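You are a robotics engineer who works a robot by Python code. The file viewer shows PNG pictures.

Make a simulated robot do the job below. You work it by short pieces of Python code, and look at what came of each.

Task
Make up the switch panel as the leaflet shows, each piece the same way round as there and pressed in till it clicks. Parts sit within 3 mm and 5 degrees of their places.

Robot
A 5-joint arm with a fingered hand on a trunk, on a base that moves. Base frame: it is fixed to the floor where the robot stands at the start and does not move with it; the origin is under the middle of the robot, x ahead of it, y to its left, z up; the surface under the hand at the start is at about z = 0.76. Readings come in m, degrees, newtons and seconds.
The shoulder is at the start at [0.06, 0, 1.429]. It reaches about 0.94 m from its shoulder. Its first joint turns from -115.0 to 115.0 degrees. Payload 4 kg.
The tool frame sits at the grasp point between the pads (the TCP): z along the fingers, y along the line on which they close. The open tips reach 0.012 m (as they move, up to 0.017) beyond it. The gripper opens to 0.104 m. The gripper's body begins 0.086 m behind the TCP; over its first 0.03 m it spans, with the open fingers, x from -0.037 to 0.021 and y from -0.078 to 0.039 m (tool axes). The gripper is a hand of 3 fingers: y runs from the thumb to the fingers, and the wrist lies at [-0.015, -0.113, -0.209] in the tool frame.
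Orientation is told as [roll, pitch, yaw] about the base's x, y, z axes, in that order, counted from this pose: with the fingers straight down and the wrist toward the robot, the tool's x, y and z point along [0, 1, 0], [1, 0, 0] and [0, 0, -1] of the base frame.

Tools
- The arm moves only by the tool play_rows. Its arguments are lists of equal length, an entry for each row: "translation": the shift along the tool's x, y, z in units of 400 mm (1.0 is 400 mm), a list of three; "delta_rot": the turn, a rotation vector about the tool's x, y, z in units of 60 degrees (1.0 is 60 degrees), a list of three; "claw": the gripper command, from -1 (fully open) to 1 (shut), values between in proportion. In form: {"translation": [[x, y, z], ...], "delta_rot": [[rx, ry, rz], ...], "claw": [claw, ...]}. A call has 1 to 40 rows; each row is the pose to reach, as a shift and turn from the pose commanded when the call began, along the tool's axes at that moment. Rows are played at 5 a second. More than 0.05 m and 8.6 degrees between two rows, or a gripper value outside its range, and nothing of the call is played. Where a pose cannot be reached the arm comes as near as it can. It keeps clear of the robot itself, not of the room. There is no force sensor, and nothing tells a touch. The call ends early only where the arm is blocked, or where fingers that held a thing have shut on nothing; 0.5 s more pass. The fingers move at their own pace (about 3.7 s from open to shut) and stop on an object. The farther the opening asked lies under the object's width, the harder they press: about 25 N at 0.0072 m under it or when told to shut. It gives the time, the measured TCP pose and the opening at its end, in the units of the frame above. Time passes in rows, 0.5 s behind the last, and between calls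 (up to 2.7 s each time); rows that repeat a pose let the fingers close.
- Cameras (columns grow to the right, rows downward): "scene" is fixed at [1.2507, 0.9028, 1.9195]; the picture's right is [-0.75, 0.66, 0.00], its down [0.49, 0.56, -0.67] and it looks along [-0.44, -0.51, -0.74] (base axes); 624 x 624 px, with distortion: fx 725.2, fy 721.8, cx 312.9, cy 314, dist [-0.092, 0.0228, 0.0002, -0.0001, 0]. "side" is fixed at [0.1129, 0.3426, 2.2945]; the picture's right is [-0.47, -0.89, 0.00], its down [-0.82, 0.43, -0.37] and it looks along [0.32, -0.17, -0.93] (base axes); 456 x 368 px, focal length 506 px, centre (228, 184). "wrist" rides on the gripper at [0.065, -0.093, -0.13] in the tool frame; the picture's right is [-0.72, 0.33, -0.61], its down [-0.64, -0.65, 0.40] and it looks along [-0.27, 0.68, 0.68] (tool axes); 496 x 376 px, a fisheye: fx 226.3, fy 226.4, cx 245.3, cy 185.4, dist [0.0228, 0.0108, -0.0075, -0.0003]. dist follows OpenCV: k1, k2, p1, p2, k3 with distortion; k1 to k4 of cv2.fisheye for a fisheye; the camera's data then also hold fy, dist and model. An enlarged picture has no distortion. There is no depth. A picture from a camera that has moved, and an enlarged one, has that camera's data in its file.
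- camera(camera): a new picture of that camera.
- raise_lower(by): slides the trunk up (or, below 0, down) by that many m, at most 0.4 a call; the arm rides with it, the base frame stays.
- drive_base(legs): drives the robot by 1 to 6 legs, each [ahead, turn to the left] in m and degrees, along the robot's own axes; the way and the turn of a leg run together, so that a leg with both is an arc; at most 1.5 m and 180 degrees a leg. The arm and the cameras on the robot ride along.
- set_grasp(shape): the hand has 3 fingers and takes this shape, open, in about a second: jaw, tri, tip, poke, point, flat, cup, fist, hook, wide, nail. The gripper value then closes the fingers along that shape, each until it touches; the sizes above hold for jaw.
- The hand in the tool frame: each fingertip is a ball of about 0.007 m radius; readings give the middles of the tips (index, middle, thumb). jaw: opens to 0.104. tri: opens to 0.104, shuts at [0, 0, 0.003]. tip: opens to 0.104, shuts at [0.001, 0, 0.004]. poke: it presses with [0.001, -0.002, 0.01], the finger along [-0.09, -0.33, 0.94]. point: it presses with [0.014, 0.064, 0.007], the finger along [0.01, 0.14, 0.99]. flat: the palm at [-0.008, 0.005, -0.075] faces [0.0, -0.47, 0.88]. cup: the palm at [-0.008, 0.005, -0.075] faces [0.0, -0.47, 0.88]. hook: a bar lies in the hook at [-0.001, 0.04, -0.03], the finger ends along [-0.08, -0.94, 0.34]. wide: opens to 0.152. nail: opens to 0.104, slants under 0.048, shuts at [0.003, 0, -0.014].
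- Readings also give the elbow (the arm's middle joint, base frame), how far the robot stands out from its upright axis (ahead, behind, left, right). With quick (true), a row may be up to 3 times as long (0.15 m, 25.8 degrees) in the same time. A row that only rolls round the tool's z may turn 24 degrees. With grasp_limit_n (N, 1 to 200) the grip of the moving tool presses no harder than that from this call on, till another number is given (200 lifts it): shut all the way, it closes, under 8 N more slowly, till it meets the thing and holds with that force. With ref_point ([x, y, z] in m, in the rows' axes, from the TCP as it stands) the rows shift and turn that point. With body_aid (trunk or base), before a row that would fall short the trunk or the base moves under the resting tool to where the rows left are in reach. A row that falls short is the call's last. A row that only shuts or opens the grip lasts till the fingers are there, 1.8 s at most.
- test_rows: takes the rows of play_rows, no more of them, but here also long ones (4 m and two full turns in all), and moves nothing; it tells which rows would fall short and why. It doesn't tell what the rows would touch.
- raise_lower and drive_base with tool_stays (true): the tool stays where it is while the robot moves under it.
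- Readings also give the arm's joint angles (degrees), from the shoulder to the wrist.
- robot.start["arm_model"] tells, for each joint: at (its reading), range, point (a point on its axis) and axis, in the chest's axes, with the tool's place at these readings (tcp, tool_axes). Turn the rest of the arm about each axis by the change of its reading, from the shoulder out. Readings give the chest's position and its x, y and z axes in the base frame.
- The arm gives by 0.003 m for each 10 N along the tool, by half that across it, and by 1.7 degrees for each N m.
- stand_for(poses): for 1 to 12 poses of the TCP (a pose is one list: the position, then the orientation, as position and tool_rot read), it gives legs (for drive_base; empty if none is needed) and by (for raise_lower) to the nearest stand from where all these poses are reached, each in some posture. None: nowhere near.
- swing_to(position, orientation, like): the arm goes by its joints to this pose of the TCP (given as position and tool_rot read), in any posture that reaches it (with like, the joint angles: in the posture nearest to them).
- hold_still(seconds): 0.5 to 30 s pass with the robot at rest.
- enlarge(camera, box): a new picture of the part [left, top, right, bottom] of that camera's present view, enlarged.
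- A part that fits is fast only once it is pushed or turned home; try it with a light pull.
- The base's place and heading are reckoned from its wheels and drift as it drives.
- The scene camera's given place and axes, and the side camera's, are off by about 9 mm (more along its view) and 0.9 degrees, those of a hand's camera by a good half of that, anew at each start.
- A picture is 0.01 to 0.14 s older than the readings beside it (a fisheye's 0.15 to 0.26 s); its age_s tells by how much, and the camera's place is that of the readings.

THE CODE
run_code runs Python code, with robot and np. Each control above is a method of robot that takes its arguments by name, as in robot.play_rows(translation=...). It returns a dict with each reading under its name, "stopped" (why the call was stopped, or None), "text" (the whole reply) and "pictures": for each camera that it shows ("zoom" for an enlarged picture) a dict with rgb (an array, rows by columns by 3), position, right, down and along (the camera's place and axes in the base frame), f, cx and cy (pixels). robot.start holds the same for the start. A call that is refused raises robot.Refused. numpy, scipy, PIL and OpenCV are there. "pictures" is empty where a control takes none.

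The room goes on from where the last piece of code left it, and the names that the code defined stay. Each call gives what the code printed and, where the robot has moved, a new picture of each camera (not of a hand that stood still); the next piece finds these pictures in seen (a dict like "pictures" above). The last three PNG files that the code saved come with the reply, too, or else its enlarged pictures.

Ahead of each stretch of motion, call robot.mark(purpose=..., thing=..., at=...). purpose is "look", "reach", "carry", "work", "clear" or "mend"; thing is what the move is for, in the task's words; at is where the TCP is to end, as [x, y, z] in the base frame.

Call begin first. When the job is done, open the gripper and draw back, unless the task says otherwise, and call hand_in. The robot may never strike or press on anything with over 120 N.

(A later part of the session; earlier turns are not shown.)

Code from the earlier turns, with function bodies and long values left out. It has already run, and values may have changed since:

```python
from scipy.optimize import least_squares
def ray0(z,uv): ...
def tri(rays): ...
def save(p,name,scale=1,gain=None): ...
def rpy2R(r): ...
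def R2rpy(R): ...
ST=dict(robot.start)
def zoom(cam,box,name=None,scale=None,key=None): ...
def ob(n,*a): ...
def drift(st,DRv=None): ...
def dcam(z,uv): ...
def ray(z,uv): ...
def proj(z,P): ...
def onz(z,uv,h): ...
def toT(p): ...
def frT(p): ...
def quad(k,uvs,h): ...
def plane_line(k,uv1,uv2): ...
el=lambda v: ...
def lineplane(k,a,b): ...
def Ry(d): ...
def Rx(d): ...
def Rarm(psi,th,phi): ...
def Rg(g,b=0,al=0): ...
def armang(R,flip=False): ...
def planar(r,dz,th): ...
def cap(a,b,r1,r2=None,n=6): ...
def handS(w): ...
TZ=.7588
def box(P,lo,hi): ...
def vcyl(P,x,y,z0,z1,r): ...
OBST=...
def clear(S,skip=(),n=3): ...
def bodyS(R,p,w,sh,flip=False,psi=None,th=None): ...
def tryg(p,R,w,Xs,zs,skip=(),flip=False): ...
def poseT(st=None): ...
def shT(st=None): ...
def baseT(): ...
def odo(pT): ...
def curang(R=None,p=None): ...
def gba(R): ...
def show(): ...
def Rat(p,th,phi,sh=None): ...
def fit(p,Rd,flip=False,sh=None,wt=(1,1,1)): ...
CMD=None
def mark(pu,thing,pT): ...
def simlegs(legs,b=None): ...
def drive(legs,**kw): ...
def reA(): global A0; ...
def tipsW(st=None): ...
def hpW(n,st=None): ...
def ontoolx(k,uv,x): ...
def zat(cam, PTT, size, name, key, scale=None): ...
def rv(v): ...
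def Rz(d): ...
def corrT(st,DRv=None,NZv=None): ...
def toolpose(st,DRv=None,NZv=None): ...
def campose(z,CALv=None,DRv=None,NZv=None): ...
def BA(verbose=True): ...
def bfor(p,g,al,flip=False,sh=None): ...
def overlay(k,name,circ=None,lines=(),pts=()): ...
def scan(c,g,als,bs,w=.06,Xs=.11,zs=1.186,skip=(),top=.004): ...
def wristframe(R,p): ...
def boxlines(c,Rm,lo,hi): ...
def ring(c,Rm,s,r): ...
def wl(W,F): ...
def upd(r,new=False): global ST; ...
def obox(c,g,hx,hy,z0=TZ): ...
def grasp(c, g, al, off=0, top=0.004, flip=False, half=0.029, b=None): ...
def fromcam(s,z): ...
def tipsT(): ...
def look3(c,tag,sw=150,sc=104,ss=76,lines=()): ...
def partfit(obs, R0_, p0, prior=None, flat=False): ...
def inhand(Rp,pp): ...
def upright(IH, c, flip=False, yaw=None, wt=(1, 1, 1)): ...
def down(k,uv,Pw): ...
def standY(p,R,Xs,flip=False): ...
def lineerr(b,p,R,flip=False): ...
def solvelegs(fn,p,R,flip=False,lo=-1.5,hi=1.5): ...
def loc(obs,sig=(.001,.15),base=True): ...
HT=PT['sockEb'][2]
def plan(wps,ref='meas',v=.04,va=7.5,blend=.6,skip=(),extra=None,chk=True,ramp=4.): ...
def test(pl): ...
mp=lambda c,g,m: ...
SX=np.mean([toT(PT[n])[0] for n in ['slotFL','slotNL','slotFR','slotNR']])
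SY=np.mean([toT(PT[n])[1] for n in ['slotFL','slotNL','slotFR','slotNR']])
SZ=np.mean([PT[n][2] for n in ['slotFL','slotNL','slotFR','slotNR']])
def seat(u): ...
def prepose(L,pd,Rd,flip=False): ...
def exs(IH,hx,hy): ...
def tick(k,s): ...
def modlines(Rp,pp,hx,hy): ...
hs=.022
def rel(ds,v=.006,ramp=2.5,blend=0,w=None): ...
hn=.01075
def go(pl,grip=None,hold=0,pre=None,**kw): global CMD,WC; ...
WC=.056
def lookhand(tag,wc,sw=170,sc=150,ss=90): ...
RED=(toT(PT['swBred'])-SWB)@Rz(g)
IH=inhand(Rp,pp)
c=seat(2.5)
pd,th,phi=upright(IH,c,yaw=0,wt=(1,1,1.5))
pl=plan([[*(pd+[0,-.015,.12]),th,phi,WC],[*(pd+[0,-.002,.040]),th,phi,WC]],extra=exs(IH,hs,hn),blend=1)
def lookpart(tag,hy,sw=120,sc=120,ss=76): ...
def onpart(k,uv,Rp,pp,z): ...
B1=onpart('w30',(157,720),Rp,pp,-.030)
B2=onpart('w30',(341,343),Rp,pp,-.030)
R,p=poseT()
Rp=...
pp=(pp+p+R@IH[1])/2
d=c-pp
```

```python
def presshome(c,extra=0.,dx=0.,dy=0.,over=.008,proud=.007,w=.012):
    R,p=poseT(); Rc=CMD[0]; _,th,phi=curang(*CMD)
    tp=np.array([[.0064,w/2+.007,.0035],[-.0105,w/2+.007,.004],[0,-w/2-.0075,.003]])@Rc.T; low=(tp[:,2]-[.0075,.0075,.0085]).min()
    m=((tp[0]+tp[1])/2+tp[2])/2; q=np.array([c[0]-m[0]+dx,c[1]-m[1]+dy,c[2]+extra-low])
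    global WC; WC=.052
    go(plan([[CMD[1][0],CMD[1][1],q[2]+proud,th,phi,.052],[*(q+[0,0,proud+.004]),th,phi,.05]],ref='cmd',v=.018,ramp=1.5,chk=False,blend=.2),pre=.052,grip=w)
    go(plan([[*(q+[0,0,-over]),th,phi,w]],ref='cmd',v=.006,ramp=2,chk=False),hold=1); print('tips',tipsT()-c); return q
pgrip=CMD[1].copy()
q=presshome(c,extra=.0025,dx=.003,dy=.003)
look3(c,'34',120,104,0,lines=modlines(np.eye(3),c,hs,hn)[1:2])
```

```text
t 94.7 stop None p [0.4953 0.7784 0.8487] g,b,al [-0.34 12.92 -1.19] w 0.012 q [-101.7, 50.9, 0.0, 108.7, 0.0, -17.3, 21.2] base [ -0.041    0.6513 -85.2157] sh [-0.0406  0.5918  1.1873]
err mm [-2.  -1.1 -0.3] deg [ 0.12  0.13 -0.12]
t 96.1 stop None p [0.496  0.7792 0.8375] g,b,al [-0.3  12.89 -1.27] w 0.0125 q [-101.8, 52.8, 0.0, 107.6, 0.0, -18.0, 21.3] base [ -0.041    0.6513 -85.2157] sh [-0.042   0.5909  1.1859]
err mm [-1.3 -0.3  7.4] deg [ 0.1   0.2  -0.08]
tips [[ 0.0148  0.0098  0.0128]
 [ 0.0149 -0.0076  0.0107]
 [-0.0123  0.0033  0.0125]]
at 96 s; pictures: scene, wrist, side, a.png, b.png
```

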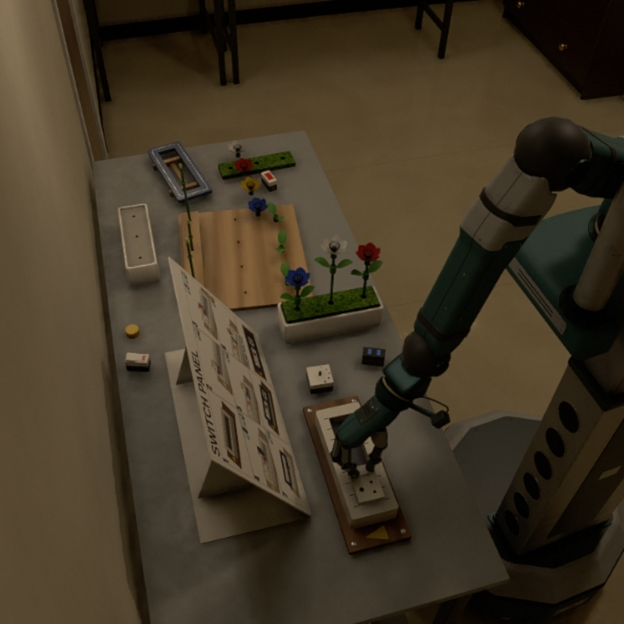

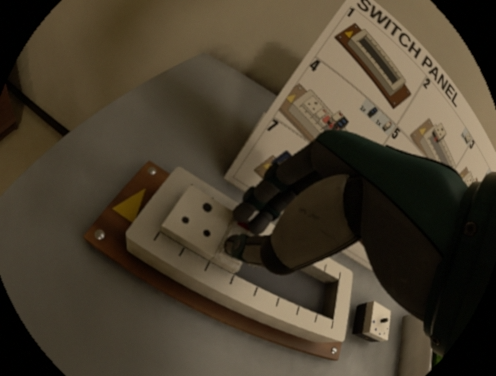

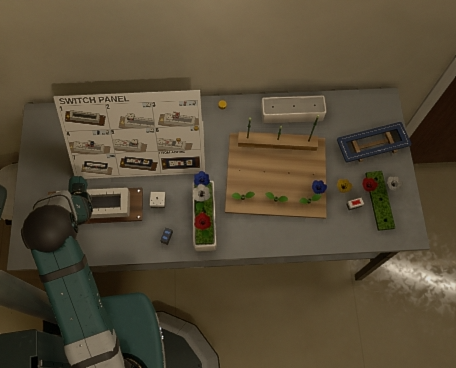

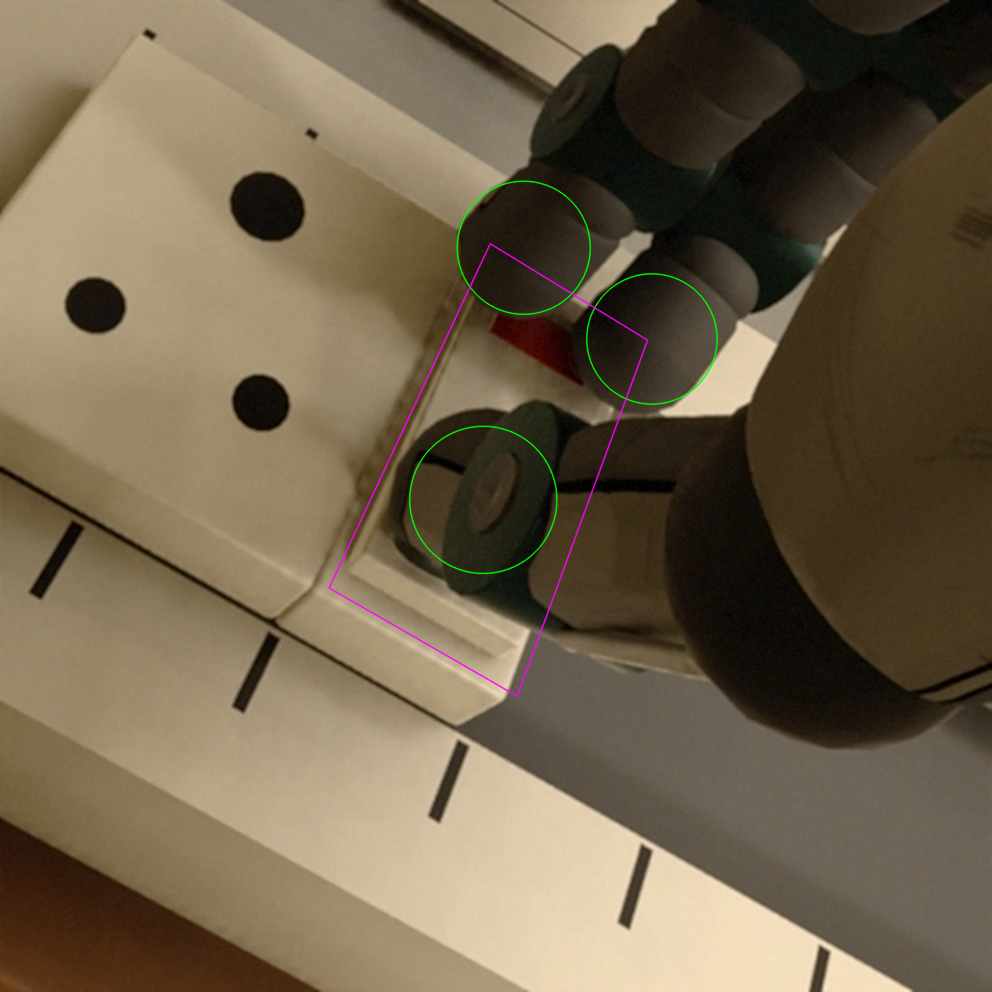

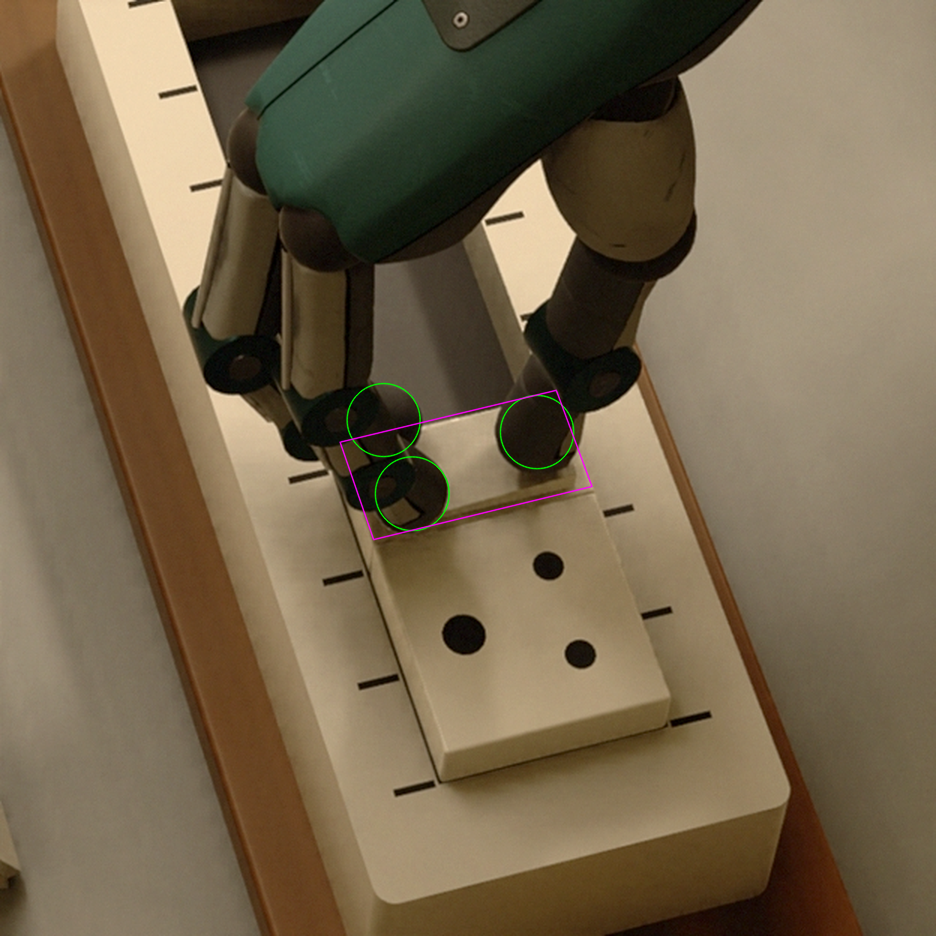

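```python
def pullcheck(c,q,dy=0.,dth=0.,n=4):
    global WC
    _,th,phi=curang(*CMD); Rn,_=Rat(CMD[1],th+dth,phi)
    tp=np.array([[.0062,.029,.004],[-.011,.029,.0038],[0,-.03,.0035]])@Rn.T; low=(tp[:,2]-[.0073,.0073,.0083]).min(); m=((tp[0]+tp[1])/2+tp[2])/2
    g_=np.array([c[0]-m[0],c[1]-m[1]+dy,SZ+.0004-low])
    go(plan([[*(q+[0,0,.004]),th,phi,WC]],ref='cmd',v=.015,ramp=1.5,chk=False),grip=.053)
    go(plan([[*g_,th+dth,phi,.053]],ref='cmd',v=.012,ramp=2,chk=False),grip=.036,grasp_limit_n=n); print('tips',tipsT()-c)
    go(rel([[0,0,.003]],v=.002,ramp=1),hold=1)
pullcheck(c,q,dy=.003,dth=2.5)
look3(c,'35',120,104,0)
```

```text
t 97.4 stop None p [0.4968 0.7791 0.8419] g,b,al [-0.34 12.87 -1.2 ] w 0.0513 q [-101.8, 51.9, 0.0, 108.1, 0.0, -17.8, 21.2] base [ -0.041    0.6513 -85.2157] sh [-0.0407  0.5915  1.1858]
err mm [-0.5 -0.4 -0.1] deg [ 0.05  0.12 -0.13]
t 99.7 stop None p [0.4938 0.7778 0.8241] g,b,al [-0.24 13.62  1.33] w 0.0425 q [-101.8, 54.8, 0.0, 109.0, 0.0, -24.2, 21.2] base [ -0.041    0.6513 -85.2157] sh [-0.0409  0.5914  1.1858]
err mm [-0.6 -1.7  1.3] deg [ 0.07 -0.01 -0.09]
tips [[ 0.0282  0.0086  0.0012]
 [ 0.0284 -0.0085 -0.0027]
 [-0.0277  0.0025 -0.0012]]
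t 100.6 stop None p [0.4933 0.779  0.8239] g,b,al [-0.25 13.71  1.17] w 0.0418 q [-101.9, 54.6, 0.0, 109.1, 0.0, -24.0, 21.3] base [ -0.041    0.6513 -85.2157] sh [-0.0405  0.5913  1.1857]
err mm [-1.1 -0.6 -2. ] deg [ 0.17  0.15 -0.1 ]
at 101 s; pictures: scene, wrist, side, a.png, b.png
```

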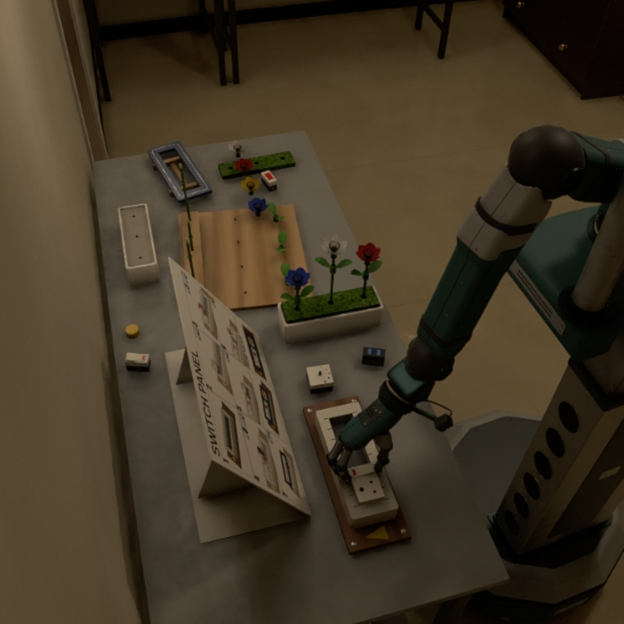

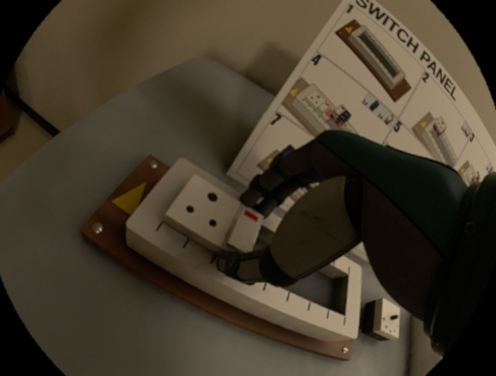

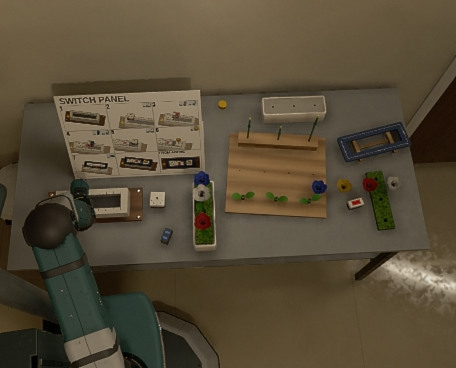

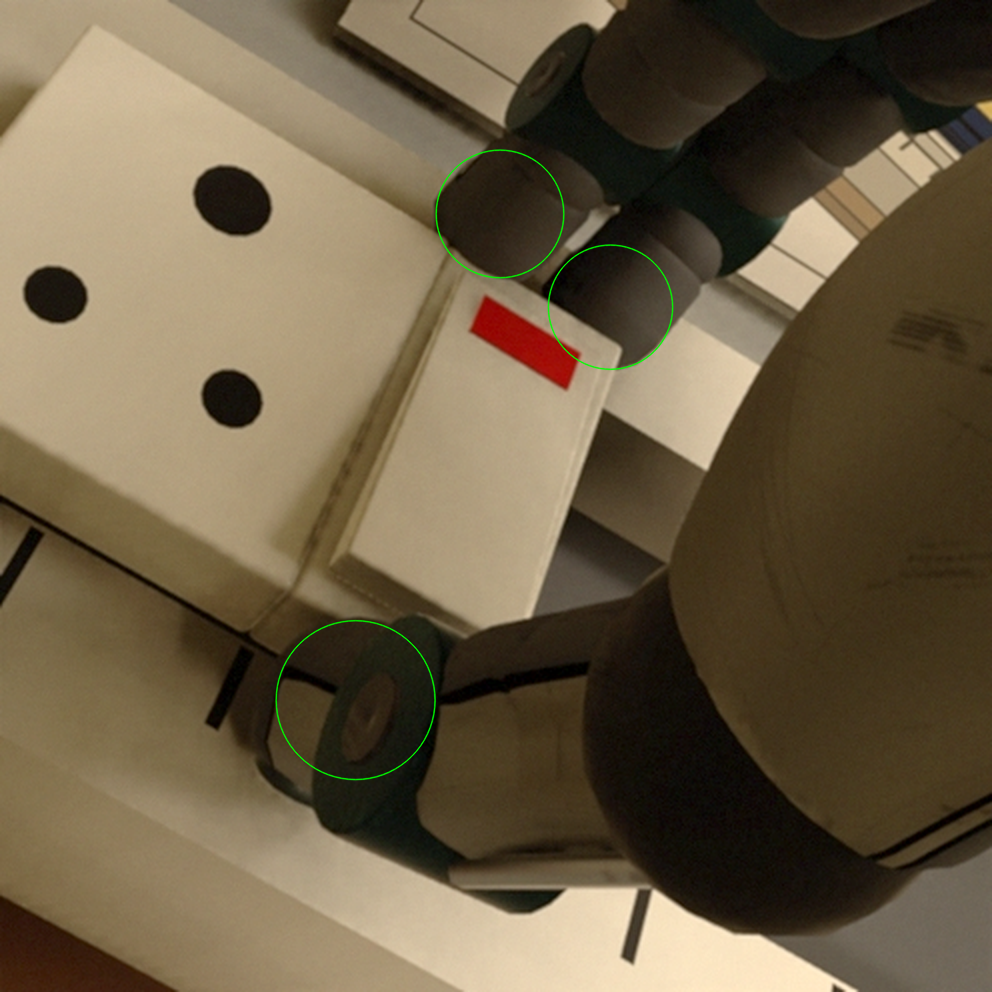

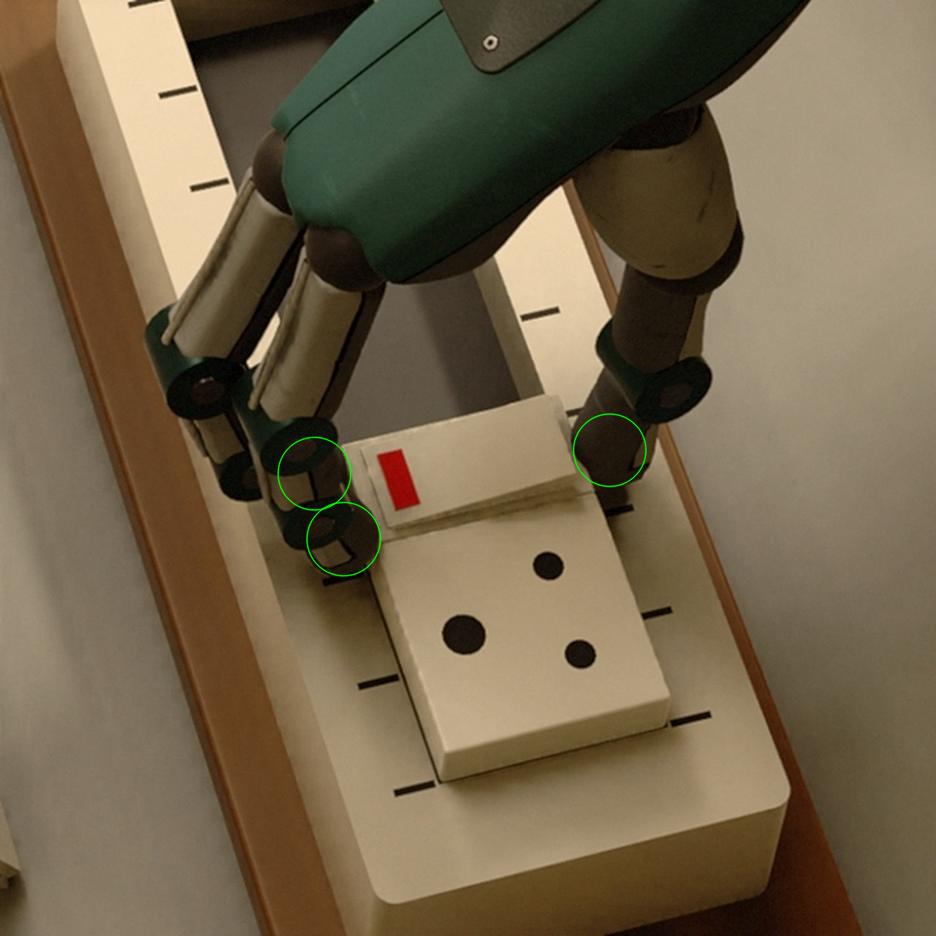

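```python
OBST['socket']=lambda P:box(P,[SX-hs,SY+.09-.0225*3,TZ],[SX+hs,SY+.09,SZ+.016])
for n,v in dict(flY=[('s10',(227,262)),('c3',(413,510)),('w10',(394,368))],flR2=[('s10',(527,247)),('c3',(353,335)),('w10',(644,419))]).items():
    f=toT(tri([ray(*o) for o in v])[0]); print(n,f); OBST[n]=(lambda f:lambda P:vcyl(P,f[0],f[1],TZ,f[2]+.012,.027))(f)
q1=quad('s10',[(277,437),(437,394),(467,470),(308,515)],HT); q2=quad('c3',[(579,478),(508,390),(576,368),(646,456)],HT); LAMP=(q1+q2).mean(0)/2; g=-76.4
OBST['lamp']=obox(LAMP+[0,0,.0015],g,hs,hn)
def two(x,pa,ga,pb,gb,al=-1,fa=False,fb=False):
    b=simlegs([[x[0],x[1]]])[-1]; return [lineerr(b,pa,Rg(ga,x[2],al),fa)[0],lineerr(b,pb,Rg(gb,x[2],al),fb)[0]]
for be in (13,14,15,16,17):
    s=least_squares(lambda x:two([x[0],x[1],be],LAMP,g,seat(3.5),0),[.05,60],x_scale=[.01,5]); b=simlegs([s.x])[-1]; print(be,s.x,s.cost,b,lineerr(b,LAMP,Rg(g,be,-1)))
```

```text
flY [ 0.5091 -0.0475  0.7956]
flR2 [ 0.5093 -0.1277  0.796 ]
s10 c [ 0.4553 -0.0795  0.7919] e1 0.0445 -77.1 e2 0.0221 -167.3
c3 c [ 0.4557 -0.079   0.7919] e1 0.0442 -76.7 e2 0.0212 -166.3
13 [ 0.0433 53.6716] 1.5432467868041584e-24 [ -0.0192   0.6158 -31.5441] (np.float64(-3.083724025476173e-13), np.float64(0.663635809771241))
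14 [ 0.0456 41.1126] 3.04555444543125e-18 [ -0.022    0.6111 -44.1031] (np.float64(5.39420736698527e-10), np.float64(0.6552170297989455))
15 [ 0.052  30.4101] 1.2679283044520916e-25 [ -0.0235   0.603  -54.8055] (np.float64(-4.523287878228517e-13), np.float64(0.6465251153082262))
16 [ 0.0615 21.5023] 1.5059311529168207e-20 [ -0.0247   0.5924 -63.7133] (np.float64(-1.6080742476576082e-10), np.float64(0.6375904923298796))
17 [ 0.0732 14.2008] 5.1865902274759156e-17 [ -0.026    0.5799 -71.0149] (np.float64(-9.646237393053976e-09), np.float64(0.6284431327337762))
at 101 s; pictures: none, as the robot has not moved
```

```python
L=[[.047,35]]; Rd=Rg(g,14.5,-1); p1,th1,phi1=prepose(L,LAMP+[0,.03,.22],Rd); print(p1)
R,p=poseT(); _,th,phi=curang(); WC=.056
pl=plan([[*(p+[0,0,.08]),th,phi,.062],[.50,.60,1.05,th1,phi1,.062],[.43,.33,1.06,th1,phi1,.062],[.27,.07,1.03,th1,phi1,.062]],skip=('socket','housing'),blend=1); assert test(pl)
mark('reach','red lamp module',LAMP); r=go(pl,pre=.056,grasp_limit_n=15); r=drive(L)
lookhand('36',LAMP,150,110,76)
```

```text
[-0.026  -0.1622  1.0119]
25 rows; clearance [((47, 12), 'flW'), ((56, 0), 'plate'), ((68, 0), 'table'), ((78, 0), 'gusset')]
t 106.8 stop None p [0.269  0.072  1.0355] g,b,al [-80.58  14.44  -1.02] w 0.0617 q [-23.5, 30.0, 0.0, 105.2, 0.0, 6.3, 23.7] base [ -0.041    0.6513 -85.2157] sh [-0.0409  0.5914  1.1858]
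err mm [-1.   2.   5.5] deg [0.01 0.06 0.06]
t 109.1 stop None p [0.5647 0.319  1.0351] g,b,al [-45.07  14.49  -0.82] w 0.0617 q [-23.5, 30.0, 0.0, 105.3, 0.0, 6.2, 23.7] base [ -0.0247   0.6094 -49.7157] sh [0.011  0.5626 1.1864]
c [[400.0, 251.0], [512.0, 207.0], [460.0, 216.0], [569.0, 171.0], [631.0, 407.0]]
s [[549.0, 232.0], [487.0, 285.0], [634.0, 312.0], [574.0, 366.0], [12.0, 262.0]]
at 109 s; pictures: scene, wrist, side, a.png, b.png, c.png
```

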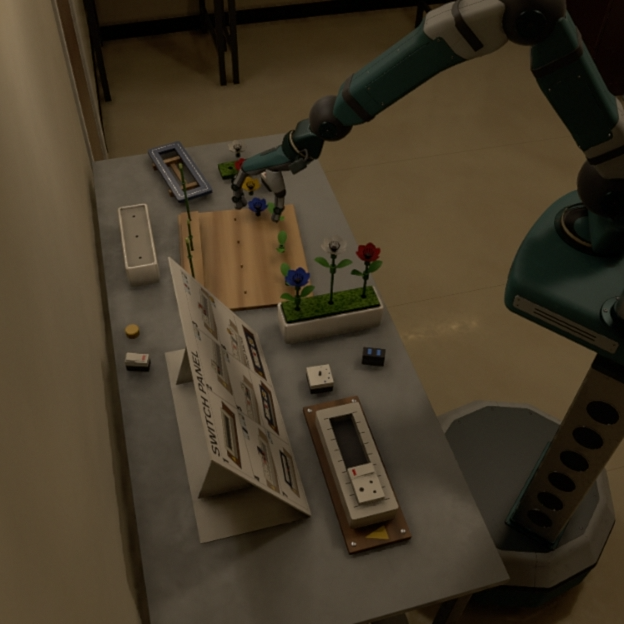

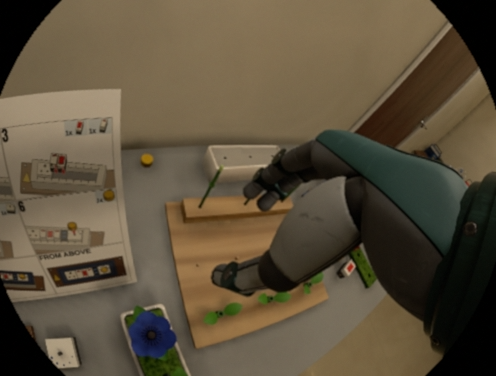

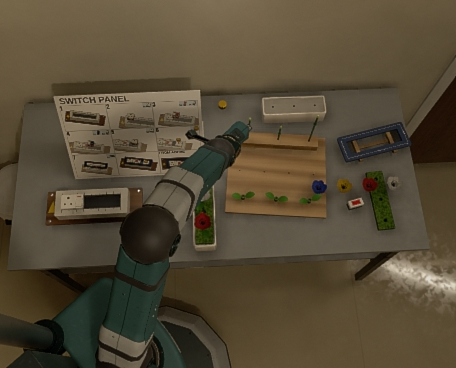

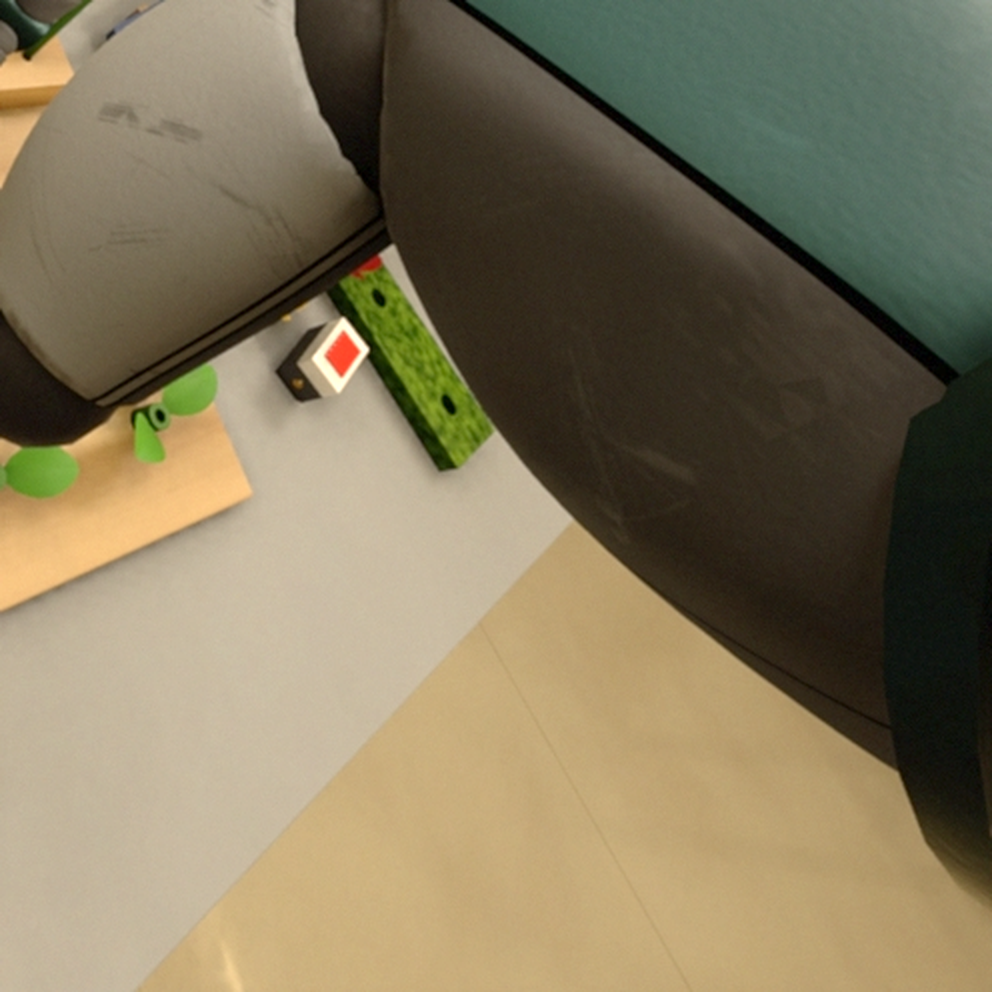

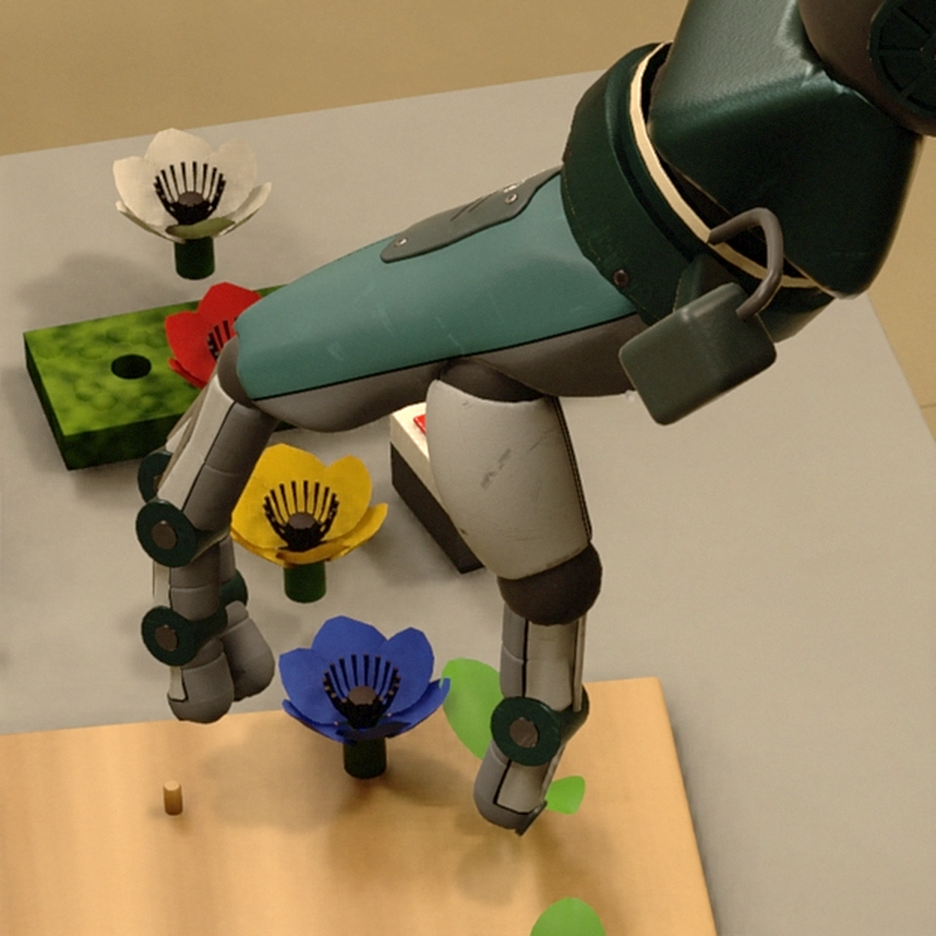

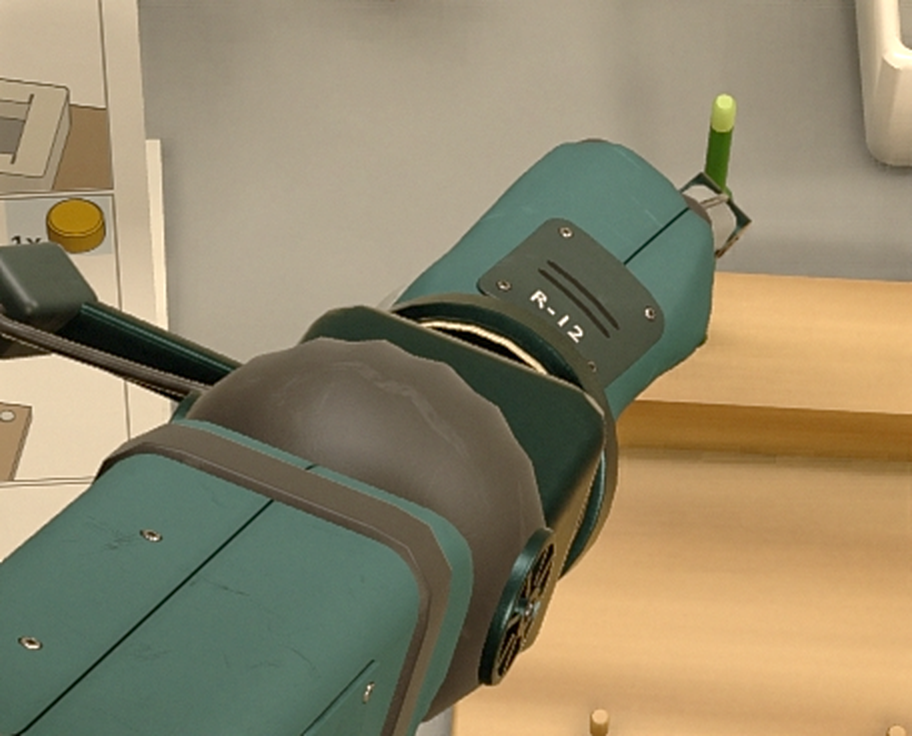

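```python
def sweep(L,end=None,extra=None,skip=()):
    R,p=end or poseT(); psi,th,_=curang(R,p); S,_=bodyS(R,p,.06,shT(),psi=psi,th=th)
    if extra is not None: S=np.vstack([S,np.c_[p+extra[:,:3]@R.T,extra[:,3]]])
    b0=baseT(); worst={}
    for i in range(len(L)):
        for t in np.linspace(0,1,25):
            b=simlegs(L[:i]+[[L[i][0]*t,L[i][1]*t]])[-1]; Q=np.c_[(S[:,:3]-np.r_[b0[:2],0])@Rz(b[2]-b0[2]).T+np.r_[b[:2],0],S[:,3]]
            for d,k in clear(Q,skip): worst[k]=min(worst.get(k,999),d)
    o=sorted((d,k) for k,d in worst.items())[:3]; print('sweep',o); return o[0][0]
loc([('c36',(402,242),'sc1'),('c36',(512,199),'sc2'),('c36',(631,396),'led'),('s36',(567,232),'sc1'),('s36',(503,286),'sc2'),('s36',(651,314),'sc3'),('s36',(591,367),'sc4')])
pg,th,phi=grasp(LAMP,g,-1,top=.004)
pl=plan([[*(pg+[.01,.04,.13]),th,phi,.062],[*(pg+[0,0,.018]),th,phi,.062]],blend=1); assert test(pl)
r=go(pl,hold=1)
look3(LAMP+[0,0,.01],'37',130,0,0,lines=modlines(Rz(g),LAMP,hs,hn)[1:2]); look3(LAMP+[-.01,0,.06],'37',0,120,76,lines=modlines(Rz(g),LAMP,hs,hn)[1:2])
```

```text
res [0.5 0.4 0.  0.5 0.3 0.1 0.2] drift [-0.0127  0.0009  0.3131] nz [-0.     -0.     -0.     -0.0142  0.0076  0.0006] moved [-0.0007 -0.0035 -0.    ]
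t 109.1 stop None p [0.564  0.3155 1.0351] g,b,al [-45.02  14.48  -0.81] w 0.0617 q [-23.5, 30.0, 0.0, 105.3, 0.0, 6.2, 23.7] base [ -0.0257   0.6054 -49.6602] sh [0.0101 0.5586 1.1864]
b 14.9 th 38.6 phi 24.4 [-0.0007  0.0011 -0.001 ] tips [[29.9, 8.4, -4.0], [29.8, -8.4, -8.0], [-29.8, 2.1, -4.1]]
16 rows; clearance [((5, 15), 'flR2'), ((12, 15), 'lamp'), ((26, 14), 'flY'), ((69, 11), 'leaves')]
t 112.6 stop None p [ 0.4543 -0.0806  0.8102] g,b,al [-76.58  14.94  -0.99] w 0.0617 q [7.4, 83.8, 0.0, 41.7, 0.0, 15.9, 24.5] base [ -0.0257   0.6054 -49.7602] sh [0.01   0.5583 1.1864]
err mm [-2.4 -0.7  1.1] deg [-0.01 -0.   -0.18]
at 113 s; pictures: scene, wrist, side, a.png, b.png, c.png
```

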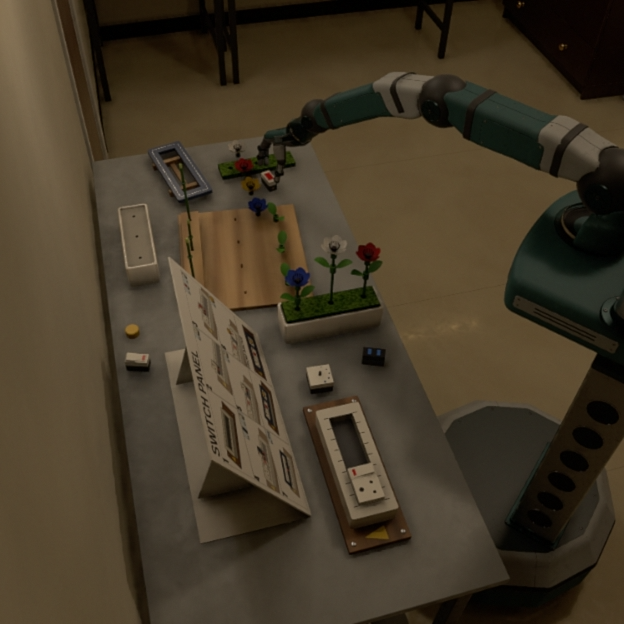

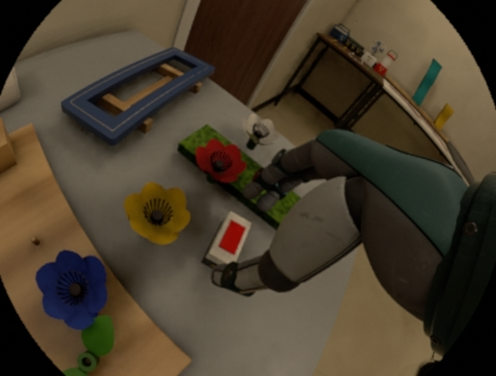

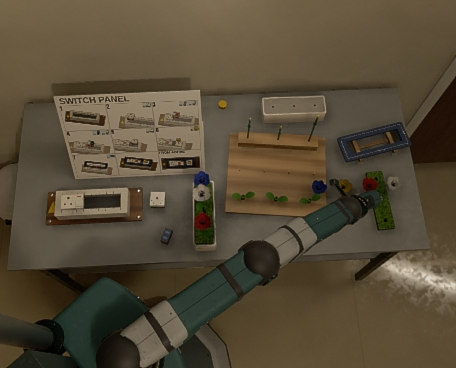

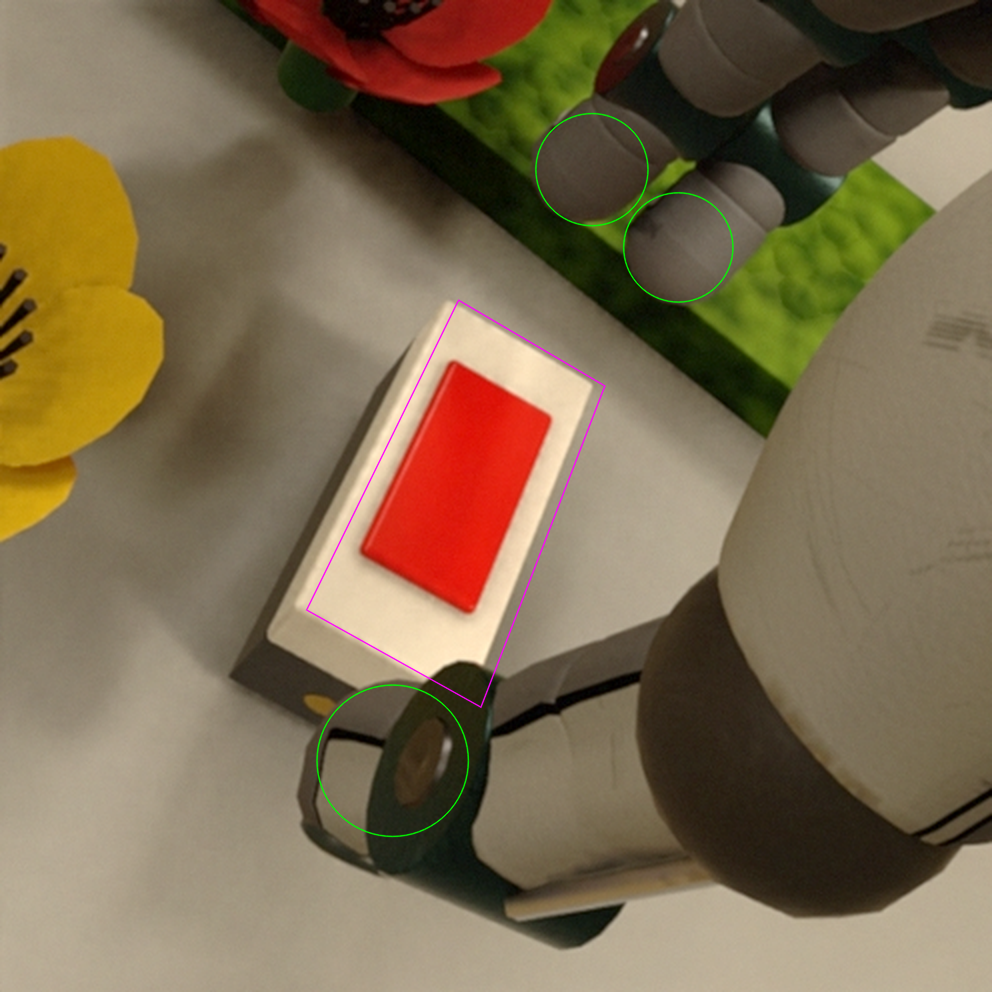

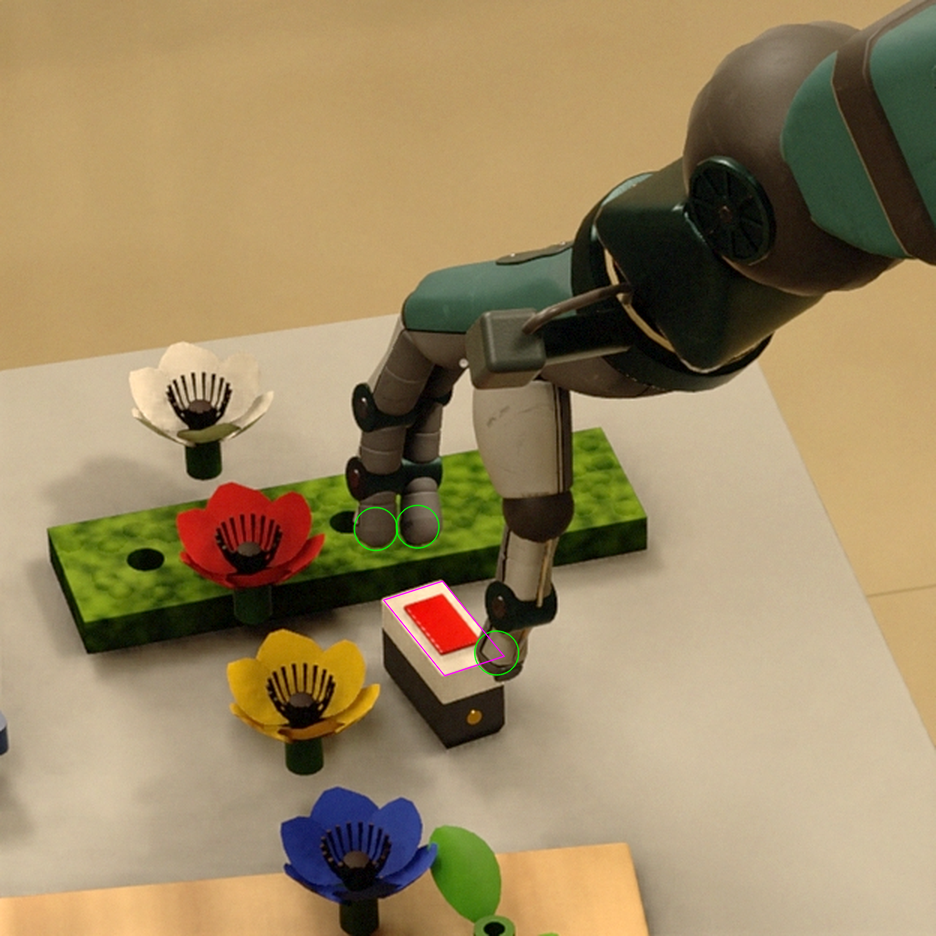

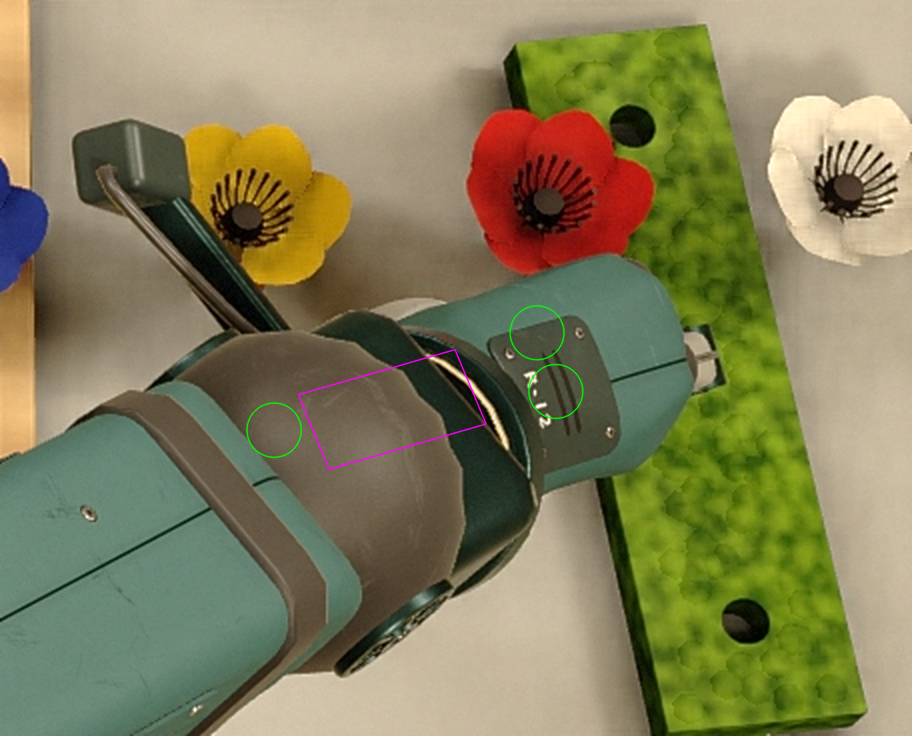

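```python
hn=.011
loc([('c37',(464,363),'led'),('s37',(580,333),'sc1'),('s37',(509,354),'sc2'),('s37',(610,432),'sc3'),('w37',(449,298),mp(LAMP,g,(hs,hn,0))),('w37',(595,383),mp(LAMP,g,(hs,-hn,0))),('w37',(294,604),mp(LAMP,g,(-hs,hn,0))),('w37',(266,637),mp(LAMP,g,(-hs,hn,-.012)))])
LL_=[onpart('w37',uv,Rz(g),LAMP,.0005) for uv in [(451,359),(552,417),(472,615),(359,553)]]; print(LL_)
pg,th,phi=grasp(LAMP,g,-1,top=.0042)
pl=plan([[*(pg+[.0003,0,.008]),th,phi,.054],[*(pg+[.0003,0,0]),th,phi,.053]],v=.012,ramp=2.5,blend=.2); r=go(pl,grip=.03,grasp_limit_n=14); print(ST['fingertips'])
look3(LAMP,'38',110,0,0,lines=modlines(Rz(g),LAMP,hs,hn)[1:2]); look3(LAMP+[-.01,0,.06],'38',0,120,76,lines=modlines(Rz(g),LAMP,hs,hn)[1:2])
```

```text
res [0.2 0.3 0.1 0.2 0.3 0.2 0.1 0.3] drift [-0.0122  0.0016  0.2107] nz [ 0.      0.      0.0009  0.078  -0.0995 -0.0003] moved [-0.0011 -0.      0.0009]
t 112.6 stop None p [ 0.4533 -0.0806  0.8111] g,b,al [-76.68  15.03  -1.1 ] w 0.0617 q [7.4, 83.8, 0.0, 41.7, 0.0, 15.9, 24.5] base [ -0.0255   0.6062 -49.8626] sh [0.0101 0.559  1.1864]
[array([0.014 , 0.0072, 0.0005]), array([ 0.014 , -0.0071,  0.0005]), array([-0.0135, -0.0072,  0.0005]), array([-0.0136,  0.0072,  0.0005])]
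b 14.9 th 38.6 phi 24.4 [-0.0007  0.0011 -0.001 ] tips [[29.9, 8.4, -4.2], [29.8, -8.4, -8.2], [-29.8, 2.1, -4.3]]
4 rows; clearance [((2, 3), 'lamp'), ((6, 2), 'flR2'), ((16, 3), 'grass')]
t 115.0 stop None p [ 0.4581 -0.0781  0.7903] g,b,al [-76.25  15.04  -1.11] w 0.0406 q [7.1, 87.7, 0.0, 37.1, 0.0, 16.6, 24.4] base [ -0.0255   0.6062 -49.8626] sh [0.01   0.5591 1.1864]
err mm [ 1.   1.8 -0.6] deg [ 0.13 -0.08  0.13]
[[0.006, 0.0271, 0.0049], [-0.0102, 0.0277, 0.004], [0.0002, -0.0274, 0.0023]]
at 115 s; pictures: scene, wrist, side, a.png, b.png, c.png
```

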